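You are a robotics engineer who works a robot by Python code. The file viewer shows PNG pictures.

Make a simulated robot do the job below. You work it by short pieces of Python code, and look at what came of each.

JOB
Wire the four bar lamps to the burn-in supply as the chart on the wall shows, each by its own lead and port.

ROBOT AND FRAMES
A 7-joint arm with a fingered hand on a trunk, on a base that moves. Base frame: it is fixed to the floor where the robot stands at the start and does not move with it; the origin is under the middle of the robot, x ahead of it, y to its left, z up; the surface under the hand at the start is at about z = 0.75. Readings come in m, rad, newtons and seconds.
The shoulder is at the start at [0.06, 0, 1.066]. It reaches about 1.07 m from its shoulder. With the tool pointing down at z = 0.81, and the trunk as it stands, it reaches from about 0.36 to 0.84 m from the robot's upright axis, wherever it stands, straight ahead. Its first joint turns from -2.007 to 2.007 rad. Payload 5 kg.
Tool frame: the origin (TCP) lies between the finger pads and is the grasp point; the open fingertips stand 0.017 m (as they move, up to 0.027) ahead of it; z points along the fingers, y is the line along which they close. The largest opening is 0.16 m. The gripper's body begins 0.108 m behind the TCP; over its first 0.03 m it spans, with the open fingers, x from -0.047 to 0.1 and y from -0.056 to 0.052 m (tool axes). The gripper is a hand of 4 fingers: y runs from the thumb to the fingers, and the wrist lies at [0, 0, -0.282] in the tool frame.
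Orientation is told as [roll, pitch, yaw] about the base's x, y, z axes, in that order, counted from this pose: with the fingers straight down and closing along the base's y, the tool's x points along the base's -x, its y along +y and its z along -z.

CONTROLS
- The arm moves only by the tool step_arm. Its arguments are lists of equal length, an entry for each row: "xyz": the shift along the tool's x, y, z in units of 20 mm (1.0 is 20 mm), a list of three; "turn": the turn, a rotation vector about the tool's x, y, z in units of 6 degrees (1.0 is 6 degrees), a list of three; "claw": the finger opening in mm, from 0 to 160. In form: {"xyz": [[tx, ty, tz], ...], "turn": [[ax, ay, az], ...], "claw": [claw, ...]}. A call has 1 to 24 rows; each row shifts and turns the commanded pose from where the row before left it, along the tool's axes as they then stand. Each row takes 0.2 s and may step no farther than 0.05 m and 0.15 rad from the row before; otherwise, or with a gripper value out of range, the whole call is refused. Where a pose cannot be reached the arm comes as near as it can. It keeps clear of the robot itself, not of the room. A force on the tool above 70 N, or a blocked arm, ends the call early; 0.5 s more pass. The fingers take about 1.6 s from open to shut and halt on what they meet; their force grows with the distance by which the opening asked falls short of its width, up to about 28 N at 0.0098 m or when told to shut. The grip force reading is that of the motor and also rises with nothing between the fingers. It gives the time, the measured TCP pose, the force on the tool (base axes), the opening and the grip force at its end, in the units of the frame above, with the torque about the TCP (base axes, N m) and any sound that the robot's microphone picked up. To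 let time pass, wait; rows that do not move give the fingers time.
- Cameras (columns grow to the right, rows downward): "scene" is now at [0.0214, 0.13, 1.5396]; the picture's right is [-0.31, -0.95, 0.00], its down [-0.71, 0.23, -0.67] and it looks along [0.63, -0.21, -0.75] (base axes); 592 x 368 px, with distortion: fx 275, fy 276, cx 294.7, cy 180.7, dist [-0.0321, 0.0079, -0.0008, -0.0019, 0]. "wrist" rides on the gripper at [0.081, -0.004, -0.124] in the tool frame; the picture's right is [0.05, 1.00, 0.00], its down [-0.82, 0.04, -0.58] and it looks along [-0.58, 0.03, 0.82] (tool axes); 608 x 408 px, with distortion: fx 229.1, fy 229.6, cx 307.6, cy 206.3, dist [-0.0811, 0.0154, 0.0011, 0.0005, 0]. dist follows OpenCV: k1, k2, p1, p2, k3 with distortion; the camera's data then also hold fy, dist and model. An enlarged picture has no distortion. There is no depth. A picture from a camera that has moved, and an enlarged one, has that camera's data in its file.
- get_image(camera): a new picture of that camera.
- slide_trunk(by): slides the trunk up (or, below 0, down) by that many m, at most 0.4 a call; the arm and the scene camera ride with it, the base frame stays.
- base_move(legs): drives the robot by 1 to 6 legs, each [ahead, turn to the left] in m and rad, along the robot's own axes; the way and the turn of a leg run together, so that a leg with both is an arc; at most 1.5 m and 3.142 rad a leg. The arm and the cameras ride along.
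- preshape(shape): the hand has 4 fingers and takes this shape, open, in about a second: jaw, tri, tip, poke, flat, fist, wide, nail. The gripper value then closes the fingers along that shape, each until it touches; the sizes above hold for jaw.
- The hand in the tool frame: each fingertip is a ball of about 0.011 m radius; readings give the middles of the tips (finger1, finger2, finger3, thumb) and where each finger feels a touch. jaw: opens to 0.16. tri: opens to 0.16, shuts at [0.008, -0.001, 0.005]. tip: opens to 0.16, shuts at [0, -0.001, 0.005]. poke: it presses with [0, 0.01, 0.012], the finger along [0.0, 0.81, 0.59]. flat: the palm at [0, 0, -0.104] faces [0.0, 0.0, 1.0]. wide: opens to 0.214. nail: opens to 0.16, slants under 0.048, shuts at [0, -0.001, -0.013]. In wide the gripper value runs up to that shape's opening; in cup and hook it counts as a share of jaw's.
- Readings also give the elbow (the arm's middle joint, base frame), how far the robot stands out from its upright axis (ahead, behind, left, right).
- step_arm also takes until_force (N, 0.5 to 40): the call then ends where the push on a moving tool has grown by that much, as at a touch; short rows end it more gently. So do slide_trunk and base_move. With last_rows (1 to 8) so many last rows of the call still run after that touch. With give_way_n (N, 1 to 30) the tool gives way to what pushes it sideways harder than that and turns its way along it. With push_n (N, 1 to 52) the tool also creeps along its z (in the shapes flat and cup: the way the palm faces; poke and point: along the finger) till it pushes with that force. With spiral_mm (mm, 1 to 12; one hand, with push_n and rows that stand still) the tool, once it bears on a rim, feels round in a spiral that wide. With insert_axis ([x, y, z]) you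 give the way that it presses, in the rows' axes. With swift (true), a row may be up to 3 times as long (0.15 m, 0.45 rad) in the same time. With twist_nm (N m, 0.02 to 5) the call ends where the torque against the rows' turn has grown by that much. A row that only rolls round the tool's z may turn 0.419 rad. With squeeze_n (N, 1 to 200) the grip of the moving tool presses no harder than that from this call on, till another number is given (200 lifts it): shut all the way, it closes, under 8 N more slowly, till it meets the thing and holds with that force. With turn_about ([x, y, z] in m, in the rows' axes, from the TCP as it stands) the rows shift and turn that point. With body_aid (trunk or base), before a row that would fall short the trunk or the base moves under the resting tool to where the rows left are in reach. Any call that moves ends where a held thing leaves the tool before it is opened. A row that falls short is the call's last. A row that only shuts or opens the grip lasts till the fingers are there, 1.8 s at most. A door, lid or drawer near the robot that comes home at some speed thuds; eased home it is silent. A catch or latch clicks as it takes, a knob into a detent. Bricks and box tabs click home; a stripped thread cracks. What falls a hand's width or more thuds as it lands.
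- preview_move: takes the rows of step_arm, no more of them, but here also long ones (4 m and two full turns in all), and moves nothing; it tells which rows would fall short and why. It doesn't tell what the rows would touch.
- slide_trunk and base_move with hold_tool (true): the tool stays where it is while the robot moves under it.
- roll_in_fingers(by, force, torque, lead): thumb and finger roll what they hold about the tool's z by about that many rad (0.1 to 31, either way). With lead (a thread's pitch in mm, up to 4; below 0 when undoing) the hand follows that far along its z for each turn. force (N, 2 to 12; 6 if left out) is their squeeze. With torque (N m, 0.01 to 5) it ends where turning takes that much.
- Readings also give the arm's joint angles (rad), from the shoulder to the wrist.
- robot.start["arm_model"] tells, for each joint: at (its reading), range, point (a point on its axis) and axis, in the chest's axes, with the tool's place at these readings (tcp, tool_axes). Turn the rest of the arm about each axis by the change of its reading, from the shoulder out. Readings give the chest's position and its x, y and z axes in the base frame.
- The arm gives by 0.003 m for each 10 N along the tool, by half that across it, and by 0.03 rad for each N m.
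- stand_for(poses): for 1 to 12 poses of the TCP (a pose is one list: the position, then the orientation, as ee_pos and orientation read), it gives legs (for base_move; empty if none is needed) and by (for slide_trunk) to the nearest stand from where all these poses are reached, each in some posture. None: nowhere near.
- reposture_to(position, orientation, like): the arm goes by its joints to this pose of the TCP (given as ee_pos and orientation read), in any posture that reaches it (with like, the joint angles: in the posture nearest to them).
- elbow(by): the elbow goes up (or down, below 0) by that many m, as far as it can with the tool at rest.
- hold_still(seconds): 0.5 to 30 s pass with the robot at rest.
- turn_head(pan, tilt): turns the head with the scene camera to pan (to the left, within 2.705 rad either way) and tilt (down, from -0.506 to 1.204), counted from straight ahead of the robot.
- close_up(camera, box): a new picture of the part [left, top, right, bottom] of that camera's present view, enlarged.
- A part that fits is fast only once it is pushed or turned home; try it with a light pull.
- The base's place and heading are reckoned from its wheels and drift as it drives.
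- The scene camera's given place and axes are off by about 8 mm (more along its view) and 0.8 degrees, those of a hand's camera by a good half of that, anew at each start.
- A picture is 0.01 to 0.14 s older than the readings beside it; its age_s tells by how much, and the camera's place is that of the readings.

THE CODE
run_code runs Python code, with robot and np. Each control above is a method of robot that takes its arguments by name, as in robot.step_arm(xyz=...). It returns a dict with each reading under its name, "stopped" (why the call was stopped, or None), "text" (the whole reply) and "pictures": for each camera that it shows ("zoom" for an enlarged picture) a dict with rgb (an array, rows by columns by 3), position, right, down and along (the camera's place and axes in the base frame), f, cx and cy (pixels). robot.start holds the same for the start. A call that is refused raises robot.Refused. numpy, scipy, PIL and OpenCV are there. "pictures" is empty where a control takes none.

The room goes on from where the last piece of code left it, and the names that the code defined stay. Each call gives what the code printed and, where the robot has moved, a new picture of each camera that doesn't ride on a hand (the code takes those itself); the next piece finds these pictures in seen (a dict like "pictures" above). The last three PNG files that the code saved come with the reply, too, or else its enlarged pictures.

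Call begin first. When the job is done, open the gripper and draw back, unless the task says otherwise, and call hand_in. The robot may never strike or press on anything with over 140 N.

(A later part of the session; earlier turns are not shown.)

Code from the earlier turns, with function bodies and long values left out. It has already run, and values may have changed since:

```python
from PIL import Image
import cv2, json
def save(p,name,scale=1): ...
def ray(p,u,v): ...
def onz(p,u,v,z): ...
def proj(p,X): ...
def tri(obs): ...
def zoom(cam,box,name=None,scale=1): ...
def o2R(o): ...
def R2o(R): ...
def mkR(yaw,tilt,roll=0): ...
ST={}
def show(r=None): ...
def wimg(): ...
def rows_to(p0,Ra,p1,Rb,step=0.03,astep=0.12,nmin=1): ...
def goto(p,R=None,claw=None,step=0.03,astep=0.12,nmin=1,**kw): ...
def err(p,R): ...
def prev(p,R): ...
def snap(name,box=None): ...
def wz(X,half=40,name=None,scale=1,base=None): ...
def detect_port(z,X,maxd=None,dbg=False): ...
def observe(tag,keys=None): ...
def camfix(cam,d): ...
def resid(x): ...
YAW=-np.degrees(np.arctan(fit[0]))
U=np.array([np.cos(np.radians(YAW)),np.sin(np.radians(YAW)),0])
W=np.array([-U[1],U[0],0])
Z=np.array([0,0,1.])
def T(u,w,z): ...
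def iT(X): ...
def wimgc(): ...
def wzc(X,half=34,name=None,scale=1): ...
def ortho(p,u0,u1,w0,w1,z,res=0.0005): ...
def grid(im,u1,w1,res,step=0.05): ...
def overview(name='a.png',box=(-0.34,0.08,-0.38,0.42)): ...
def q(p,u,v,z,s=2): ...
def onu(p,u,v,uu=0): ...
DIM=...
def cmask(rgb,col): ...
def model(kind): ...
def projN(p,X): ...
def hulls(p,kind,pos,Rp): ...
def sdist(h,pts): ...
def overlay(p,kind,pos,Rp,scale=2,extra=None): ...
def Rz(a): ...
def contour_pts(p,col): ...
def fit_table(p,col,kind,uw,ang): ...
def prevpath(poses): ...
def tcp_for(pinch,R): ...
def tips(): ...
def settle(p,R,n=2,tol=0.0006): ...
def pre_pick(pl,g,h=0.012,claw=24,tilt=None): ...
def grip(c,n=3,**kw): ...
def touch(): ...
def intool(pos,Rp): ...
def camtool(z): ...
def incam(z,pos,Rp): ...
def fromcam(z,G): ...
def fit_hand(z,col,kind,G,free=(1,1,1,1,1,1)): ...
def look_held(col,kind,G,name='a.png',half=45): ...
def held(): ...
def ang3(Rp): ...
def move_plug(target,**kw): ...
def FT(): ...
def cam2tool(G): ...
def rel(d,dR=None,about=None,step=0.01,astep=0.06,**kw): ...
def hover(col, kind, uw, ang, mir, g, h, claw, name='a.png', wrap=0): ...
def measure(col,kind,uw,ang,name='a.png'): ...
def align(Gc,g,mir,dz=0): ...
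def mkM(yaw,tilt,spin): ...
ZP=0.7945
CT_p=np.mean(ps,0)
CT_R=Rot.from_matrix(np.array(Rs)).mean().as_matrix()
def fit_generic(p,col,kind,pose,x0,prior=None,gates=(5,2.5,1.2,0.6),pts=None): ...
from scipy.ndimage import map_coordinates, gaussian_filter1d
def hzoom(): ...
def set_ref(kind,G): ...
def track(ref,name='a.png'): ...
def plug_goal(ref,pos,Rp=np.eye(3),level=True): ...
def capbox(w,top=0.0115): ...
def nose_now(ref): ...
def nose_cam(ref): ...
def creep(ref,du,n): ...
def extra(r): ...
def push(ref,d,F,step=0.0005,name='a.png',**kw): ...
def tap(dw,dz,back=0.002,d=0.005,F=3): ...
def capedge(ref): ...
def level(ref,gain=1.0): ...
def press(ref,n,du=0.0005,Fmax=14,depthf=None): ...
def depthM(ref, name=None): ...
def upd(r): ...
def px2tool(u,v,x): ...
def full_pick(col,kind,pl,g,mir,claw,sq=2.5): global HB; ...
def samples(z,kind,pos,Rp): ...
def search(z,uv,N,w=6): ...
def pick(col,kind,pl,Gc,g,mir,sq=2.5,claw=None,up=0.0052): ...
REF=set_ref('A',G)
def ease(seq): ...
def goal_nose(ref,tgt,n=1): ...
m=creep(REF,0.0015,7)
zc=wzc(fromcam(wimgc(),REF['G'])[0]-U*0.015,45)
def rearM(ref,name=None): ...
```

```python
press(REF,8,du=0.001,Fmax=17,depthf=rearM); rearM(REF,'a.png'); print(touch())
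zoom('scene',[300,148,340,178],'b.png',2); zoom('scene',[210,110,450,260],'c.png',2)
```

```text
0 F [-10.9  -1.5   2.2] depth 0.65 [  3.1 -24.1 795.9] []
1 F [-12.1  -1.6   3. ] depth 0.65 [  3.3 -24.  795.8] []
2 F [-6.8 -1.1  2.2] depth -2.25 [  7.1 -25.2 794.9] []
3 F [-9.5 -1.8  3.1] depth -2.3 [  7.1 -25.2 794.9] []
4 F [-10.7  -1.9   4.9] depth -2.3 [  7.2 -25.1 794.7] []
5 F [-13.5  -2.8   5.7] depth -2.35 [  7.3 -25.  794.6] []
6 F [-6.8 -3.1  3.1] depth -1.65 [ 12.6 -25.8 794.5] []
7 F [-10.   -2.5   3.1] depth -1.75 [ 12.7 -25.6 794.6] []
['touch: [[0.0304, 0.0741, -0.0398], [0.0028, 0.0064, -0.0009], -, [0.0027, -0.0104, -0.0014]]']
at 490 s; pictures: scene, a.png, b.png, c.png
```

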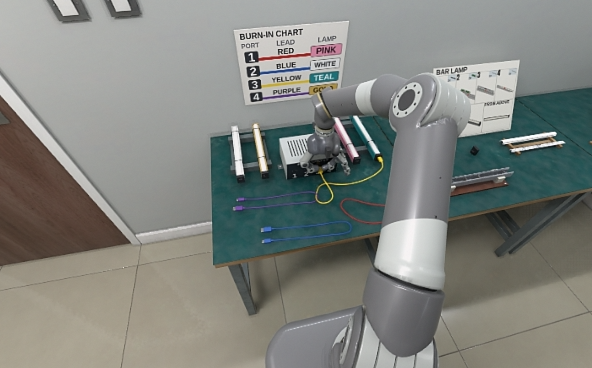

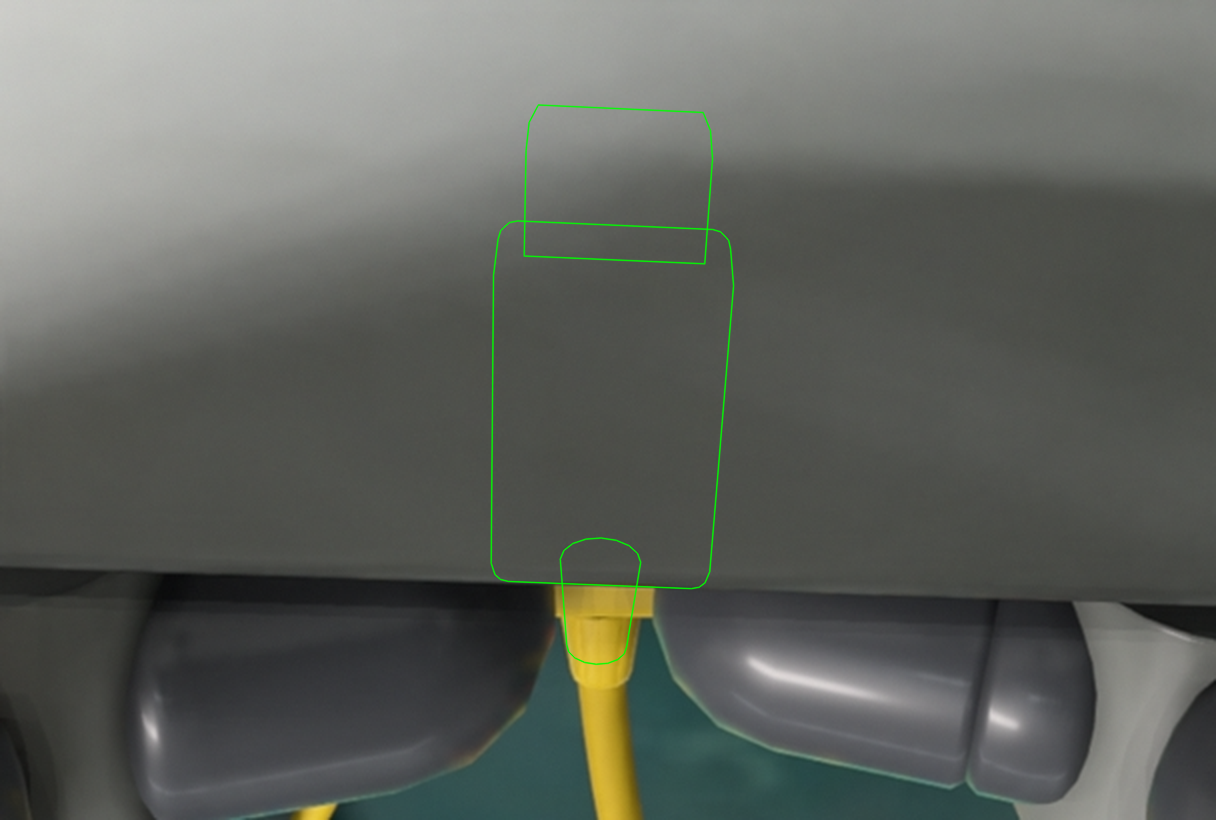

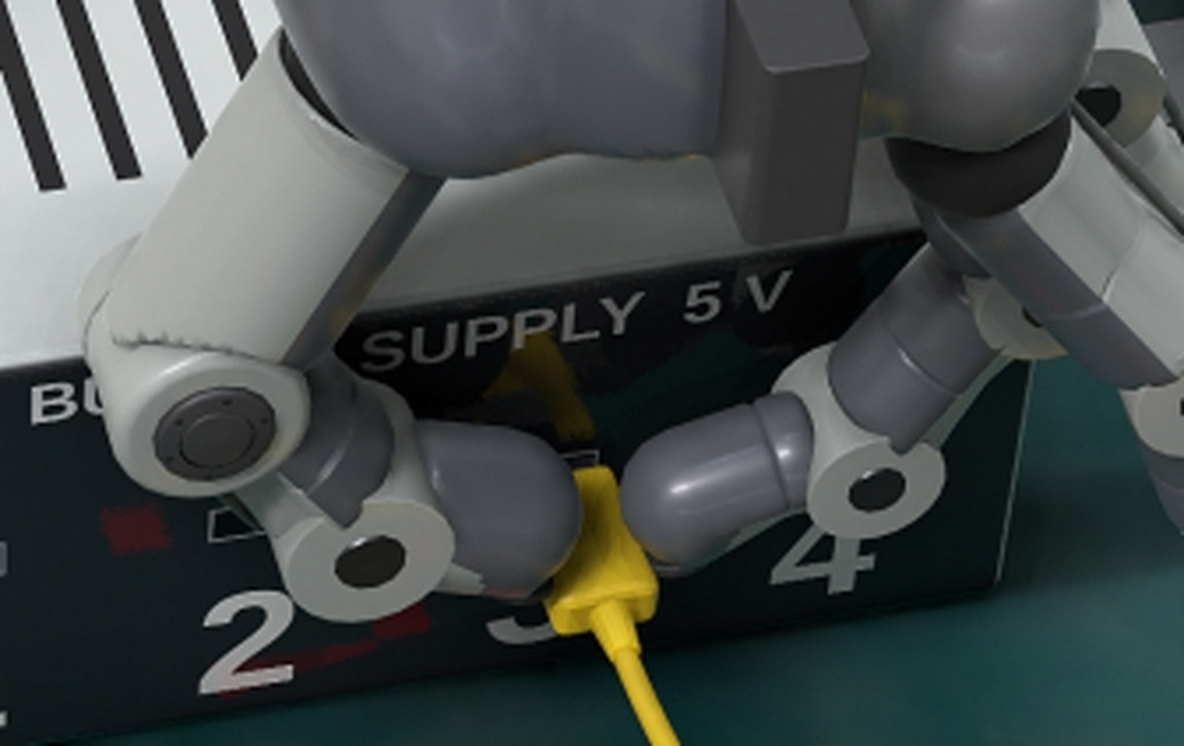

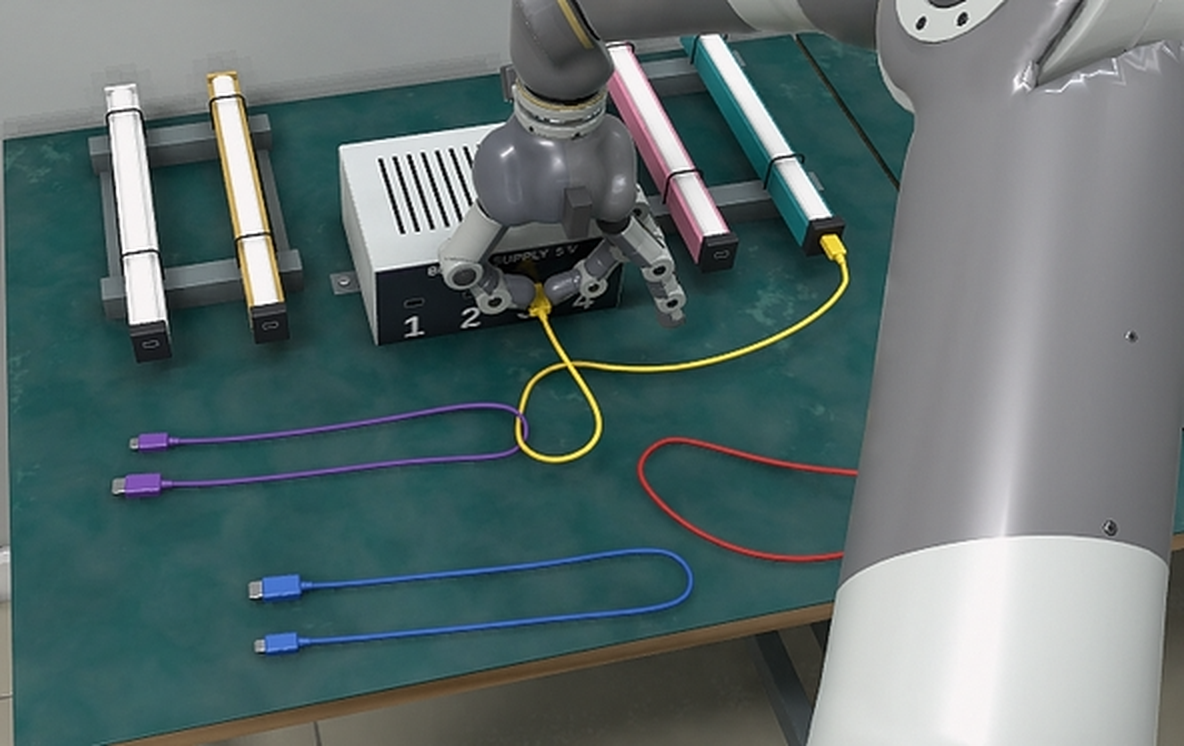

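```python
def release(claw=18):
    F=FT(); rel(U*max(F[0],-12)*0.00025); ease([12,6,3]); grip(claw,3); snap('o'); print('released',FT(),touch())
def topview(w,name='a.png',mir=True,h=0.03):
    R=mkR(YAW-180,0) if mir else mkR(YAW,0)
    cam=T(-0.004,w,0); p=cam-R@CT_p; p[2]=ZP+h
    if not mir: p[2]=0.86
    goto(p,R,step=0.015); snap('o'); z=wzc(T(-0.012,w,ZP),34,name,2); return z
release(); rel(Z*0.03-U*0.004,step=0.005); z=topview(-0.0232); print(iT(z['position']))
zoom('scene',[300,148,340,178],'b.png',2)
```

```text
released [ 0.1 -0.3 -0. ] []
[-0.00170247 -0.02530407  0.94982606]
at 499 s; pictures: scene, a.png, b.png
```

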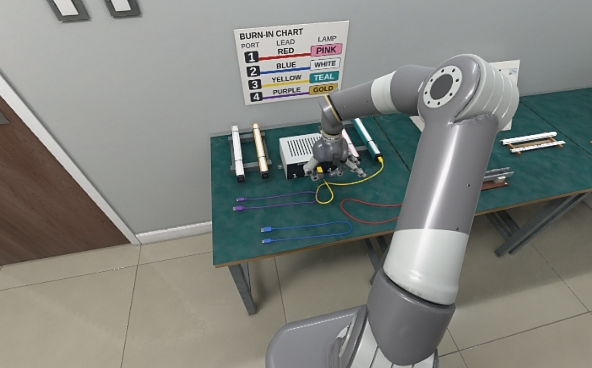

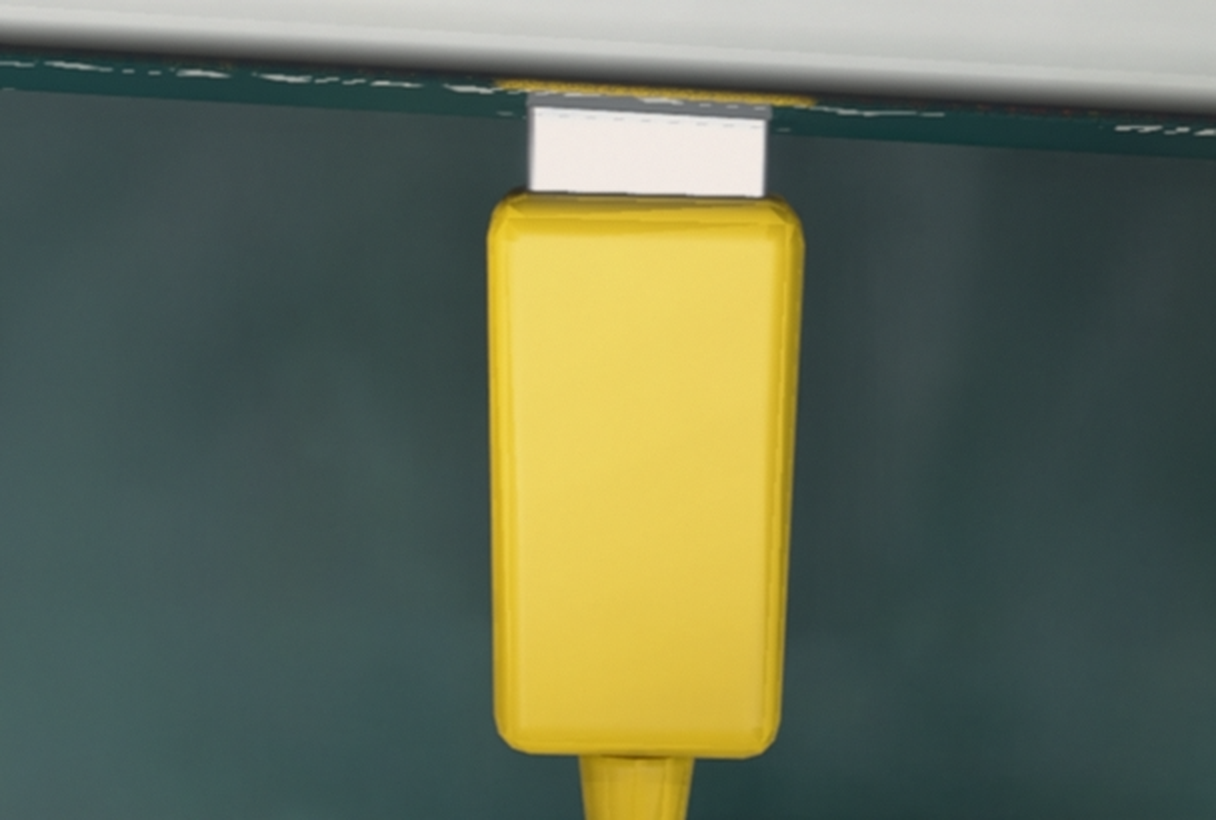

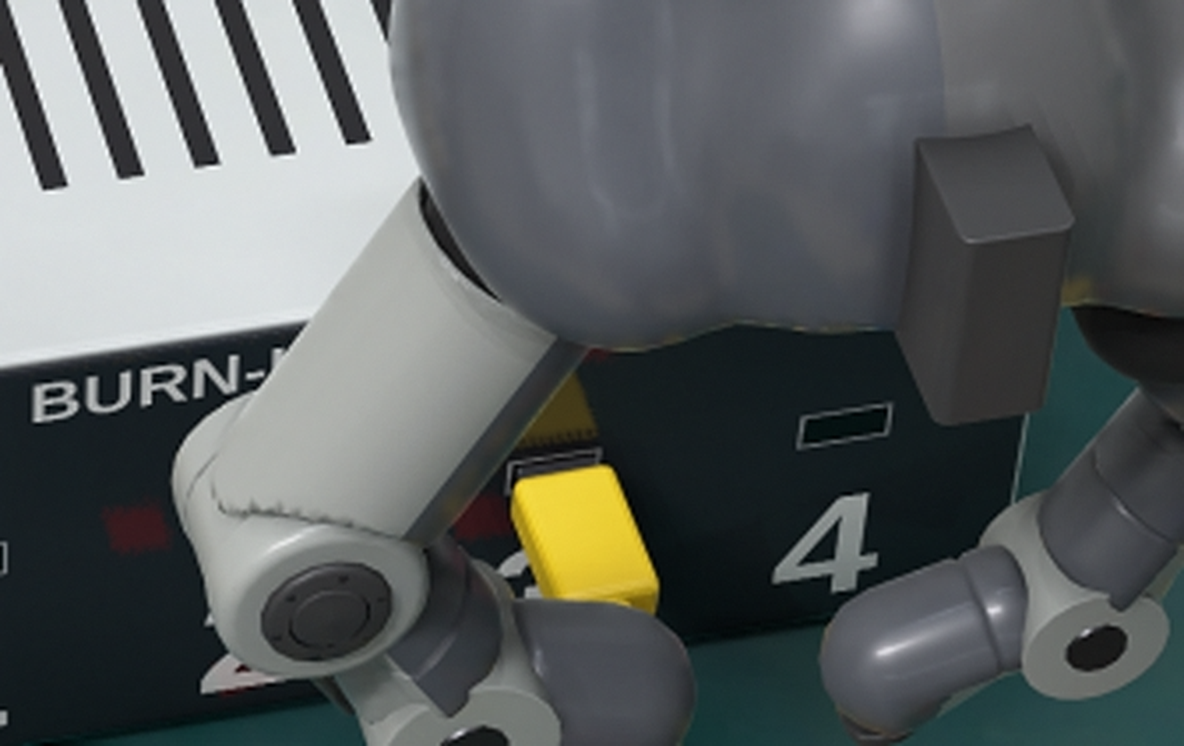

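```python
def shape(sh,claw):
    if ST['r']['shape']!=sh: upd(robot.preshape(shape=sh))
    grip(claw,2,squeeze_n=200) if claw>3 else grip(claw,2)
TP=np.array([0,0,0.005])
def pinch_now(): 
    c=wimgc(); o,C=camtool(c); Rt=C@CT_R.T; return (iT(ST['p']+ST['R']@TP)+iT(o+Rt@(TP-CT_p)))/2
def straddle(w,kind,gap,R,du=0.0):
    u=-(gap+DIM[kind]['L']+0.017)+du
    goto(T(u,w,ZP+0.03)-R@TP,R,claw=16,step=0.015); snap('o'); e=np.array([u,w,ZP+0.03])-pinch_now()
    rel(U*e[0]+W*e[1]+Z*(e[2]-0.03),step=0.004,until_force=3); snap('o'); print(pinch_now().round(4),FT(),touch())
rel(Z*0.05); shape('tip',16)
straddle(-0.0232,'A',0.0037,mkR(YAW-180,0)); grip(5,3); snap('o'); print(touch(),ST['r']['fingertips'])
wzc(T(-0.03,-0.0232,ZP),50,'a.png',2); zoom('scene',[295,148,345,188],'b.png',2)
```

```text
[-0.0462 -0.0205  0.7939] [ 0.  -0.3  0.2] []
[] [[0.03, 0.1211, -0.0105], [0.0002, 0.013, 0.0064], [-0.0293, 0.1237, -0.0146], [0.0, -0.0159, 0.004]]
at 512 s; pictures: scene, a.png, b.png
```

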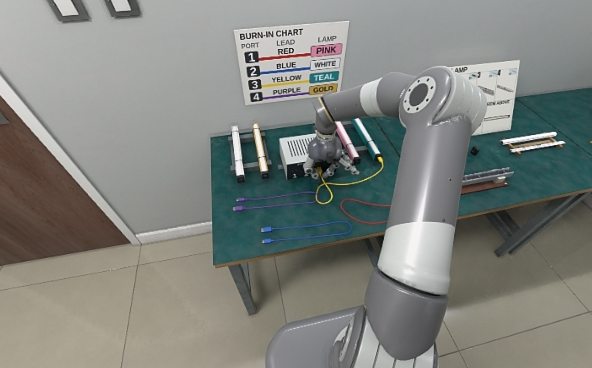

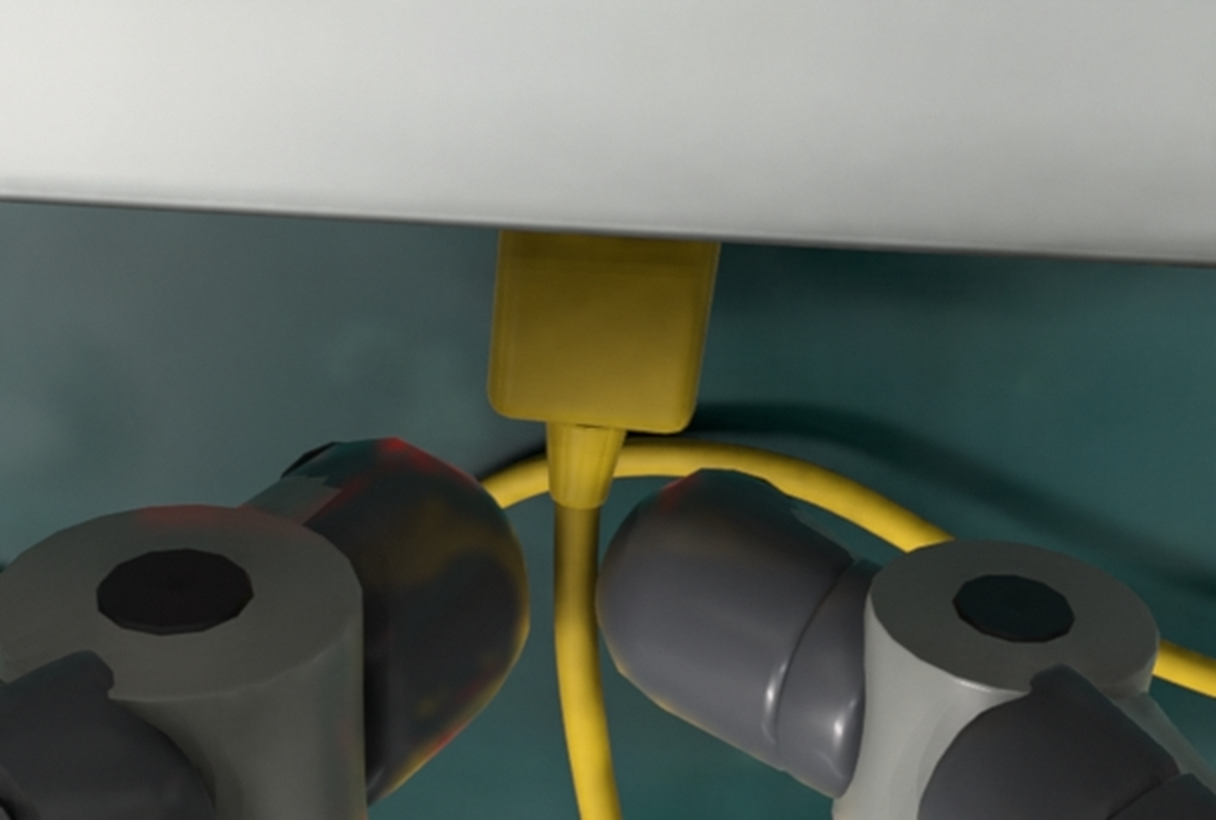

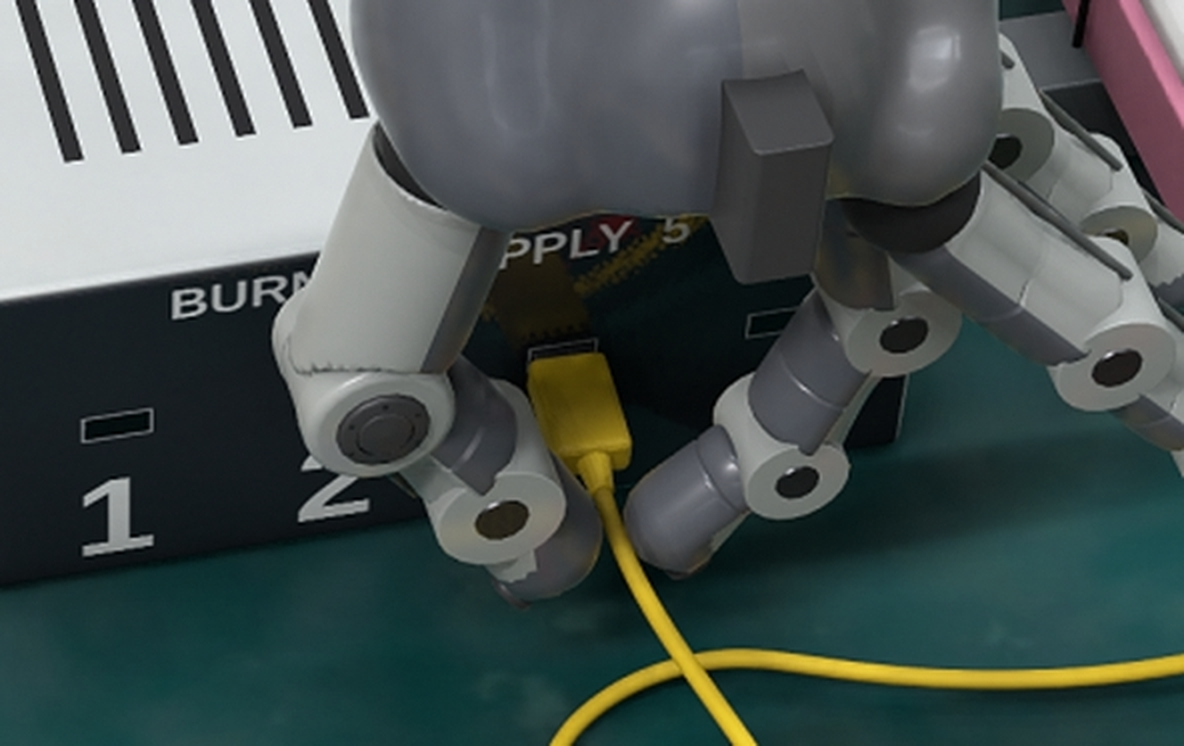

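```python
def shove(n,du=0.001,Fmax=22):
    for i in range(n):
        rel(U*du); upd(robot.hold_still(seconds=0.5)); F=FT(); print(i,'F',F,(pinch_now()*1000).round(1),ST['r']['grip_width'])
        if -F[0]>Fmax: break
rel(U*0.005-W*0.0004,step=0.001,until_force=3); shove(12); print(touch())
wzc(T(-0.03,-0.0232,ZP),50,'a.png',2); zoom('scene',[295,148,345,188],'b.png',2)
```

```text
0 F [-0.2  0.2 -0.1] [-39.9 -23.6 793.2] 0.0051
1 F [-0.  -0.2 -0.5] [-38.8 -22.6 794.5] 0.0051
2 F [-0.4  0.1  0. ] [-37.7 -22.5 793.4] 0.005
3 F [-2.7  0.1  0.5] [-37.2 -22.2 793.9] 0.0047
4 F [-3.4  0.2 -0.5] [-36.2 -22.  794.2] 0.0053
5 F [-5.3 -0.1 -0.2] [-35.5 -22.4 793.6] 0.0042
6 F [-7.6  0.1  0. ] [-35.  -22.6 793.4] 0.0052
7 F [-7.7 -0.2 -0. ] [-33.7 -22.9 793.8] 0.0051
8 F [-8.6 -0.8  0.1] [-34.1 -22.6 793.2] 0.0052
  >> heard: snap
9 F [-8.3 -0.3 -0.3] [-33.3 -23.9 793.6] 0.0053
10 F [-9.2 -0.3  0. ] [-32.  -24.2 792.7] 0.0053
11 F [-9. -1. -0.] [-32.3 -22.6 794. ] 0.0044
['touch: [-, [0.0071, 0.0086, 0.0061], -, [0.0069, -0.0068, 0.0044]]']
at 526 s; pictures: scene, a.png, b.png
```

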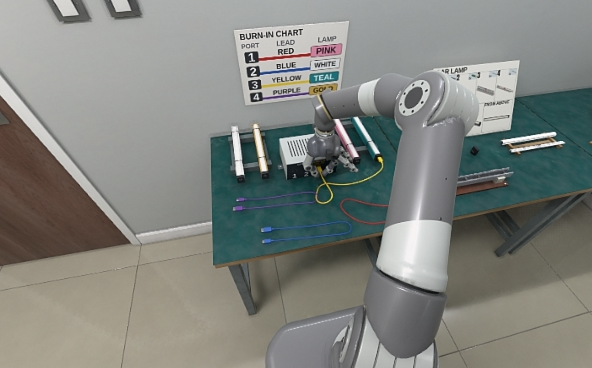

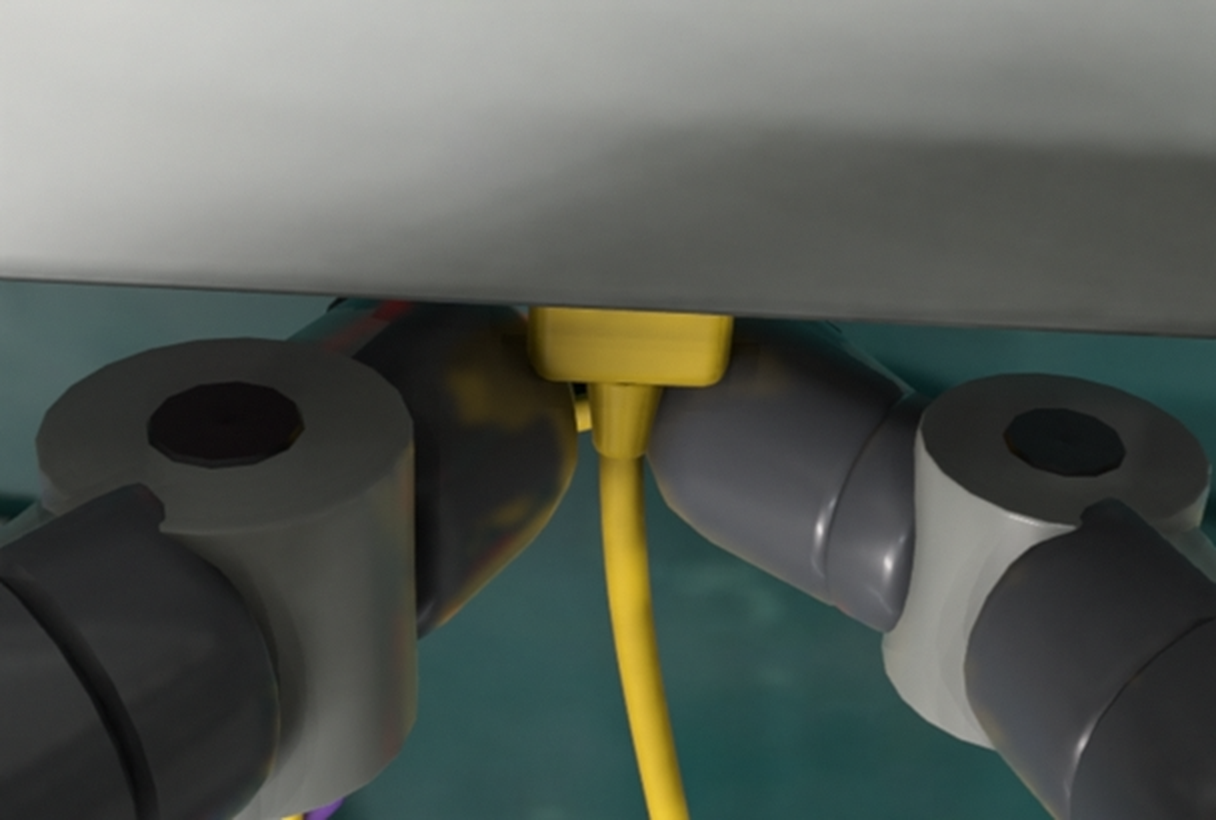

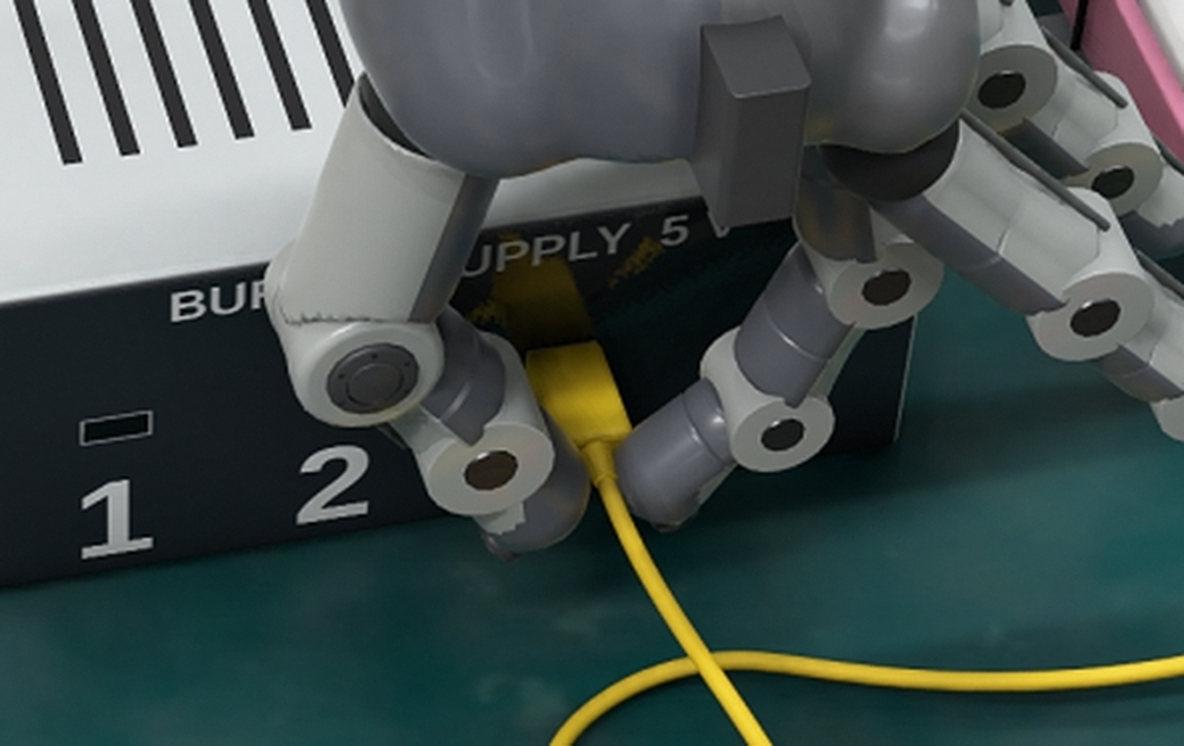

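```python
shove(4,Fmax=15)
def unstraddle():
    rel(-U*0.010,step=0.002); grip(18,2); rel(Z*0.035,step=0.006)
unstraddle(); z=topview(-0.0232,h=0.04)
zoom('scene',[210,100,450,260],'c.png',2)
```

```text
0 F [-11.2  -0.6  -0. ] [-32.1 -22.9 794. ] 0.0059
1 F [-15.5  -0.9   0.8] [-31.2 -22.7 794.1] 0.0057
at 534 s; pictures: scene, a.png, c.png
```

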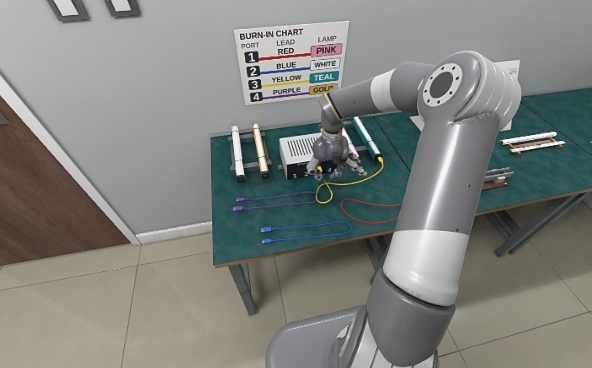

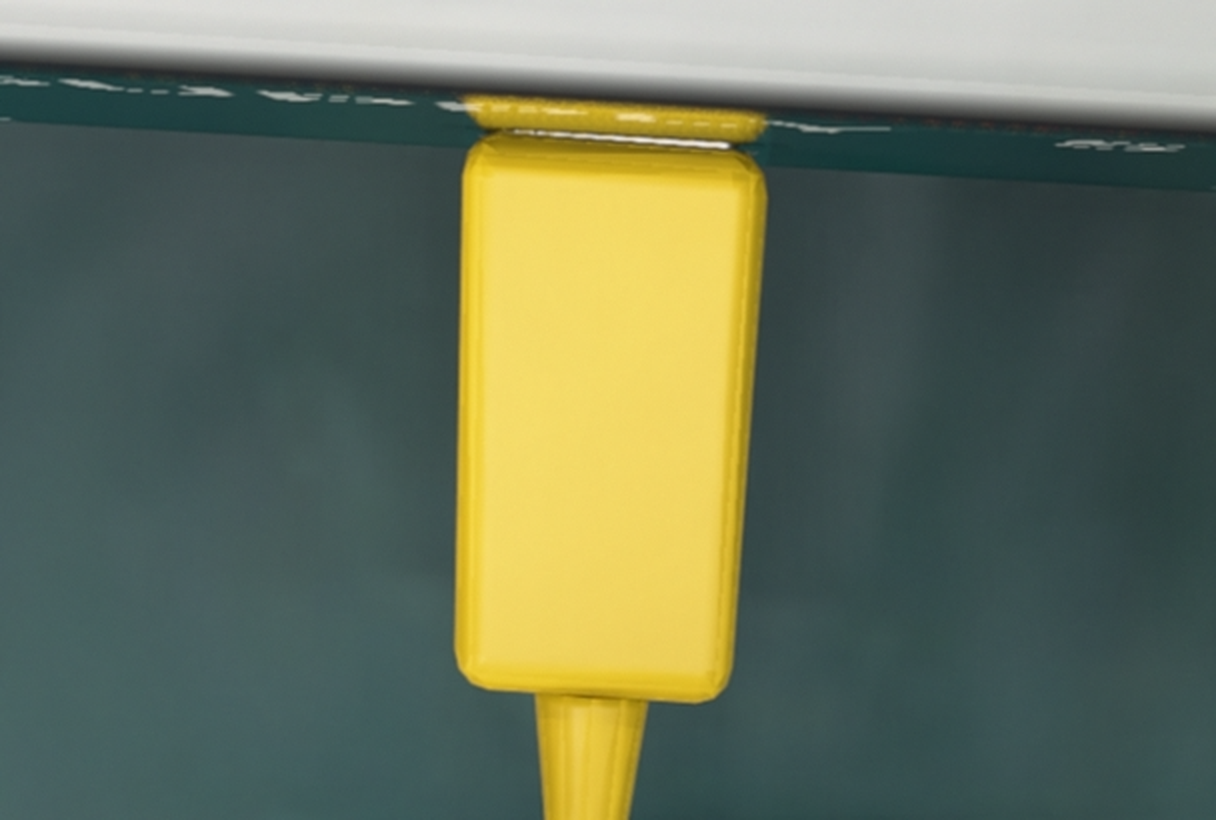

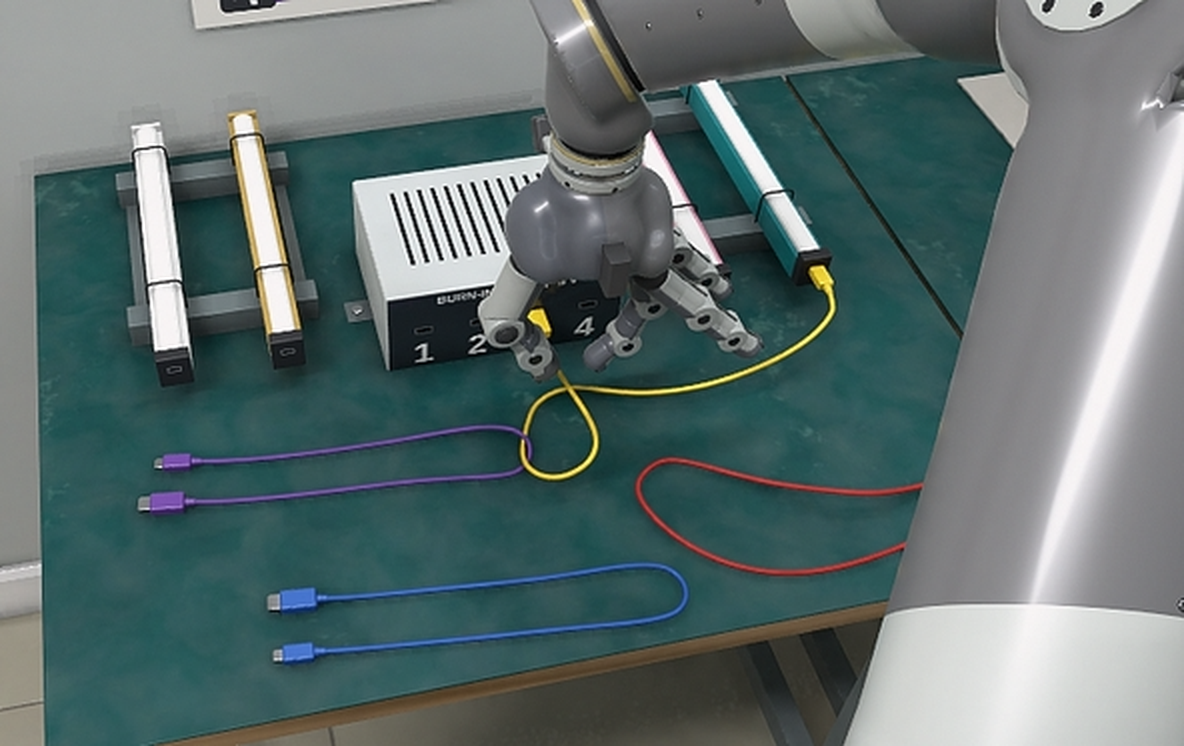

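```python
goto(T(-0.07,-0.10,0.87),step=0.02); goto(T(-0.06,-0.27,0.87),step=0.02)
straddle(-0.2702,'C',0.0003,mkR(YAW-180,0),du=0.003); grip(5,3); snap('o'); print(touch())
wzc(T(-0.03,-0.27,ZP),50,'a.png',2)
rel(U*0.002,step=0.001,until_force=3); shove(12,Fmax=14); print(touch())
wzc(T(-0.03,-0.27,ZP),50,'b.png',2)
```

```text
[-0.0351 -0.2667  0.7945] [-0.4  0.1  0.1] []
[]
0 F [-0.6 -0.3  0.2] [ -31.1 -267.6  793.6] 0.005
1 F [-1.3 -0.  -0.3] [ -29.7 -267.5  793.7] 0.0064
2 F [-1.5 -0.4  0. ] [ -30.  -268.1  793.8] 0.0057
3 F [-1.5 -1.2  0.6] [ -30.1 -268.2  793.6] 0.0057
4 F [-3.7 -1.2  0.4] [ -28.9 -268.   793.5] 0.0057
5 F [-4.1 -0.8 -0. ] [ -28.9 -268.   793.5] 0.0054
6 F [-5.6 -0.9 -0.1] [ -29.  -268.7  792.8] 0.0046
7 F [-6.3 -1.4  0.3] [ -28.2 -267.8  793.1] 0.0044
8 F [-7.5 -2.6  0.6] [ -27.7 -267.8  792.7] 0.0039
9 F [-8.6 -1.9  0.1] [ -27.  -268.2  793.5] 0.0058
10 F [-9.4 -2.1 -0.6] [ -25.9 -268.4  793.7] 0.0054
11 F [-11.6  -1.1  -0.5] [ -26.2 -268.3  793.1] 0.0057
['touch: [-, [0.0033, 0.0067, 0.0063], -, [0.0033, -0.0065, 0.0037]]']
at 556 s; pictures: scene, a.png, b.png
```

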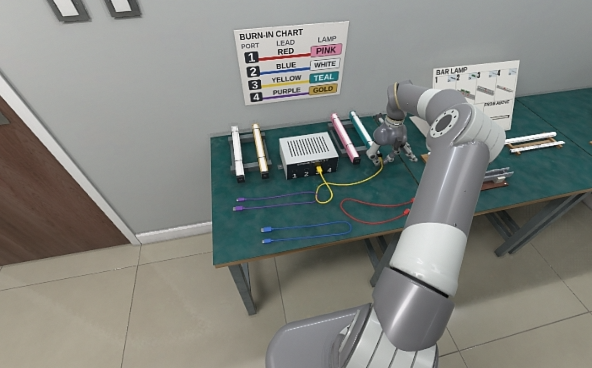

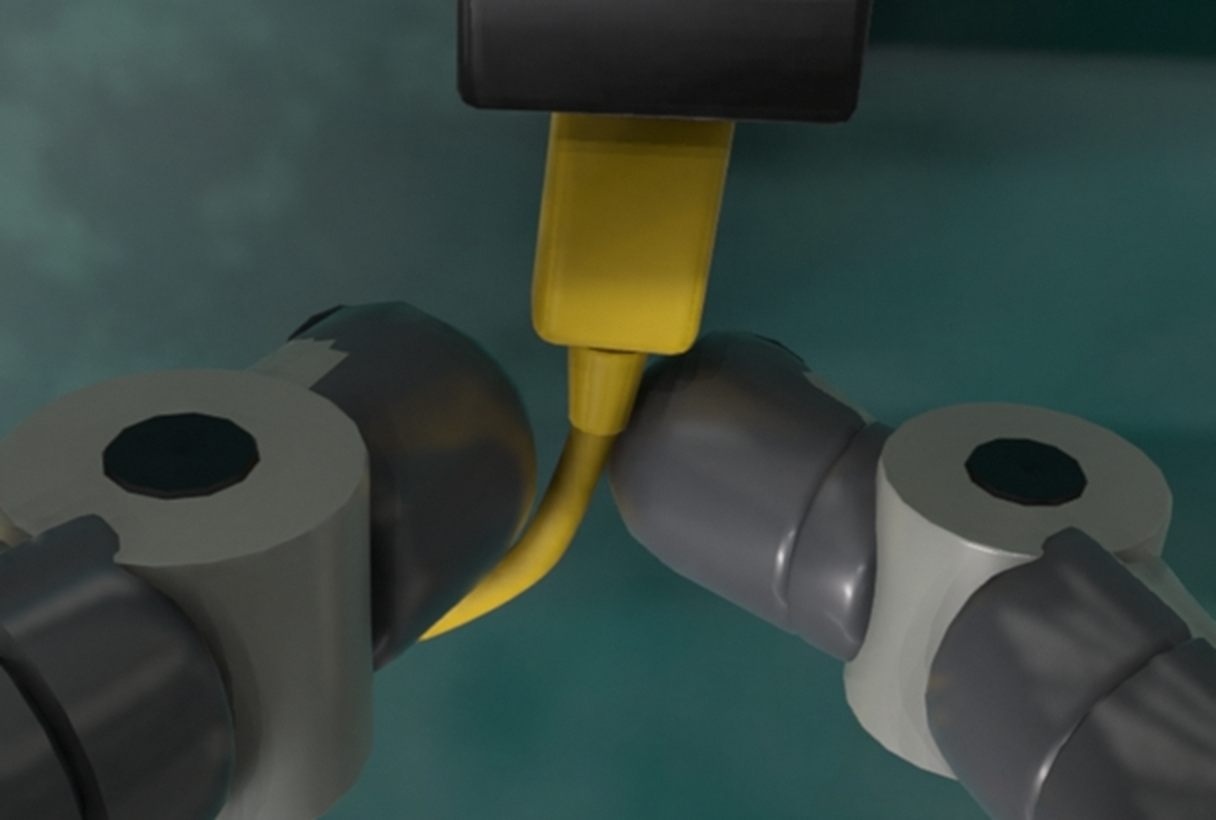

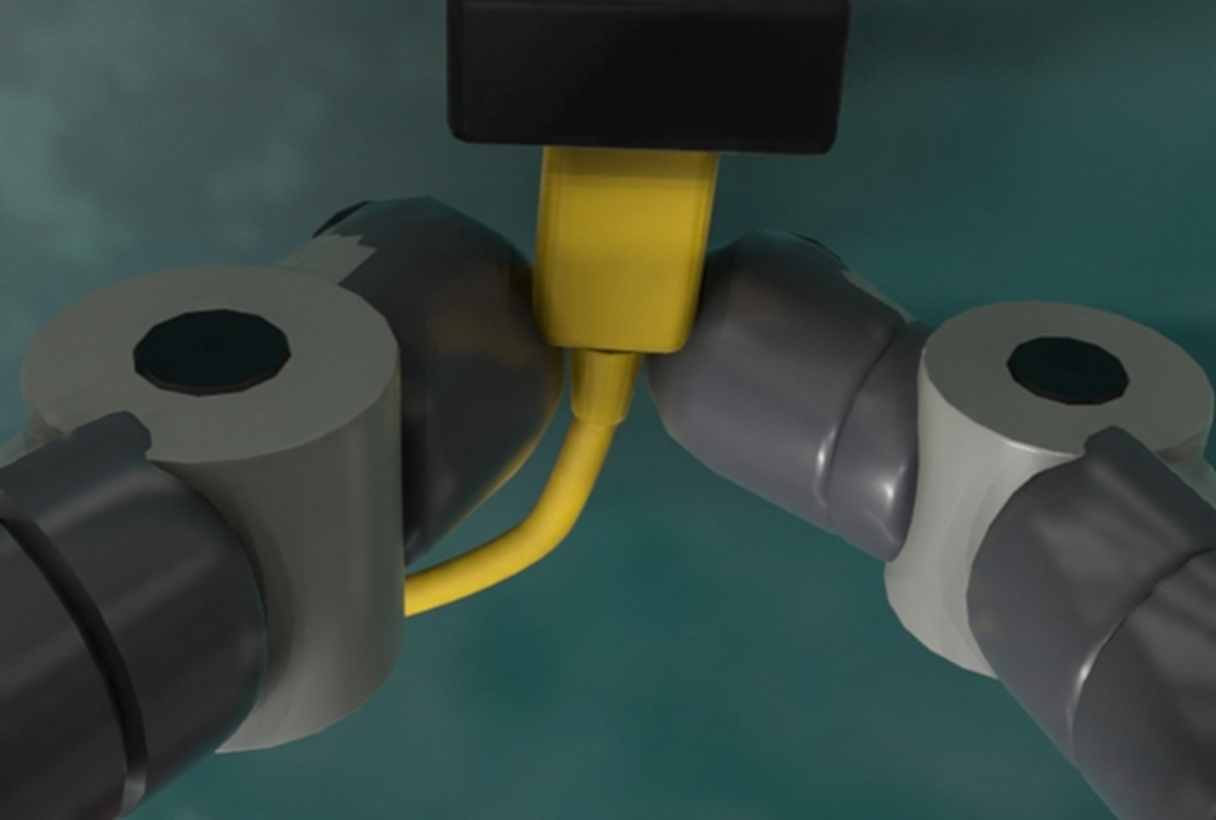

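```python
shove(3,Fmax=14); unstraddle(); z=topview(-0.2702,'b.png',h=0.04)
path=[(T(-0.12,-0.2,0.92),mkR(YAW-150,0)),(T(-0.15,-0.05,0.95),mkR(YAW-70,0)),(T(-0.17,0.10,0.97),mkR(YAW,-3))]
print(prevpath(path))
for a in path: goto(*a)
shape('nail',160); snap('o'); overview('a.png'); print(ST['r']['joint angles'])
```

```text
0 F [-14.1  -1.1   0.1] [ -25.6 -270.2  793.5] 0.0057
[1, 3, 5]every row is in reach
fingertips at the last pose, as now bent (base frame): [[0.613, 0.092, 0.987], [0.631, -0.015, 0.964], [0.672, 0.084, 0.981], [0.627, -0.055, 0.966]]
[0.951, 0.682, 1.37, 1.873, -1.122, 1.487, -1.346]
at 574 s; pictures: scene, b.png, a.png
```

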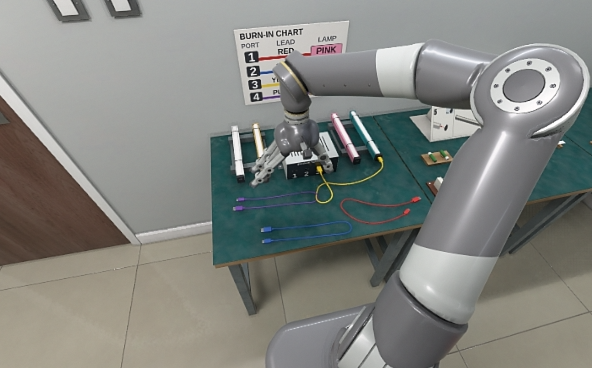

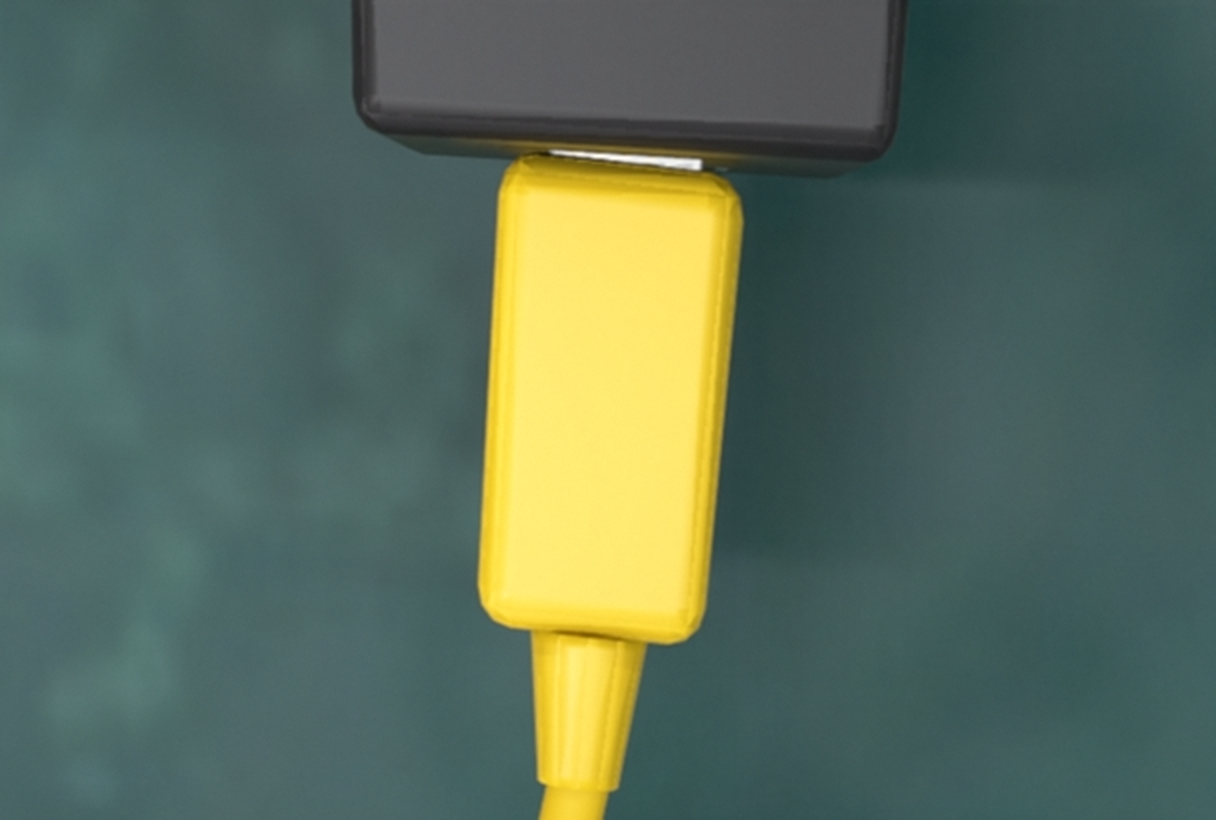

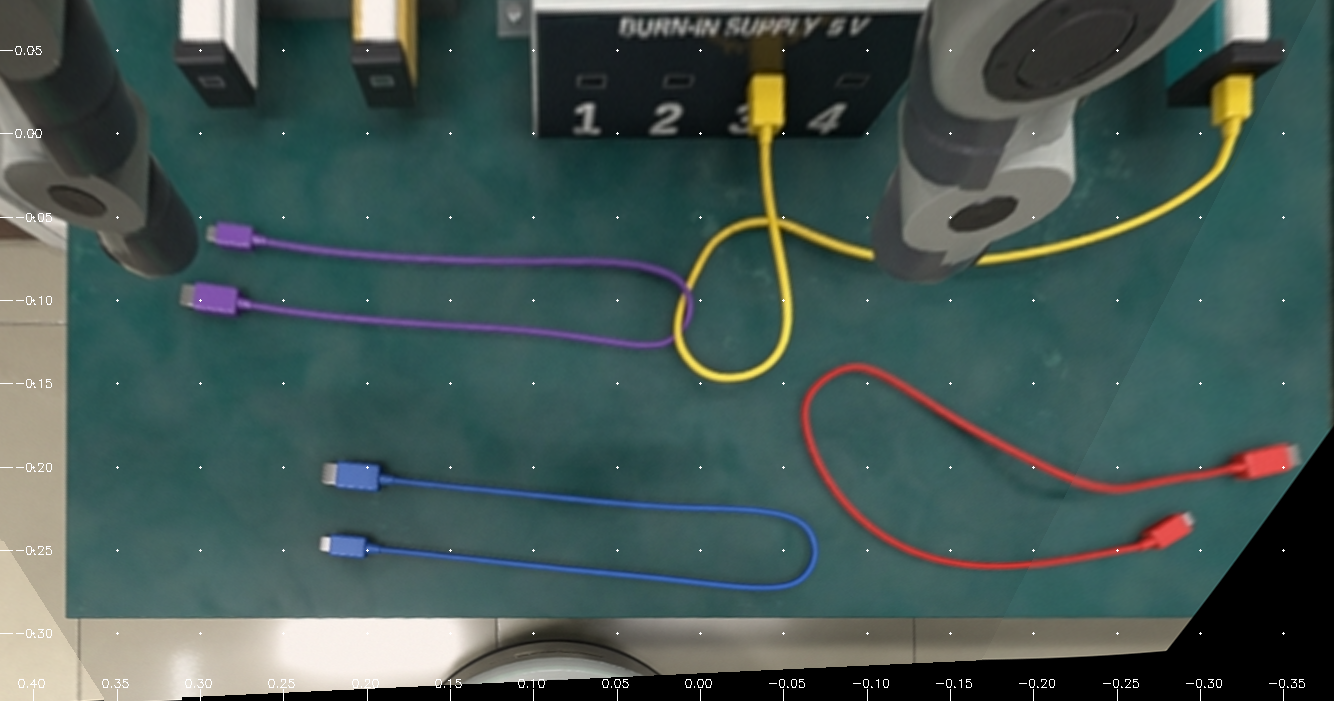

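```python
path=[(T(-0.13,0.22,0.90),mkR(YAW+50,0)),(T(-0.105,0.28,0.87),mkR(YAW+85,0))]
print(prevpath(path+[(T(-0.105,0.28,0.755),mkR(YAW+85,0))]))
for a in path: goto(*a,claw=20)
snap('o'); print(ST['r']['joint angles'])
pl,Gc=measure('purple','A',(-0.099,0.301),85,'a.png'); plc,_=measure('purple','C',(-0.061,0.288),84,'b.png')
```

```text
[2, 3, 4]every row is in reach
fingertips at the last pose, as now bent (base frame): [[0.586, 0.131, 0.771], [0.624, 0.155, 0.75], [0.602, 0.189, 0.766], [0.804, 0.121, 0.751]]
[0.398, 0.998, 1.21, 1.641, -1.407, 1.461, -2.44]
purple A front at [-0.0961  0.3023  0.7537] ang 82.3 n 358 rms 0.19
purple C front at [-0.0581  0.2898  0.7532] ang 82.3 n 303 rms 0.2
at 579 s; pictures: scene, a.png, b.png
```

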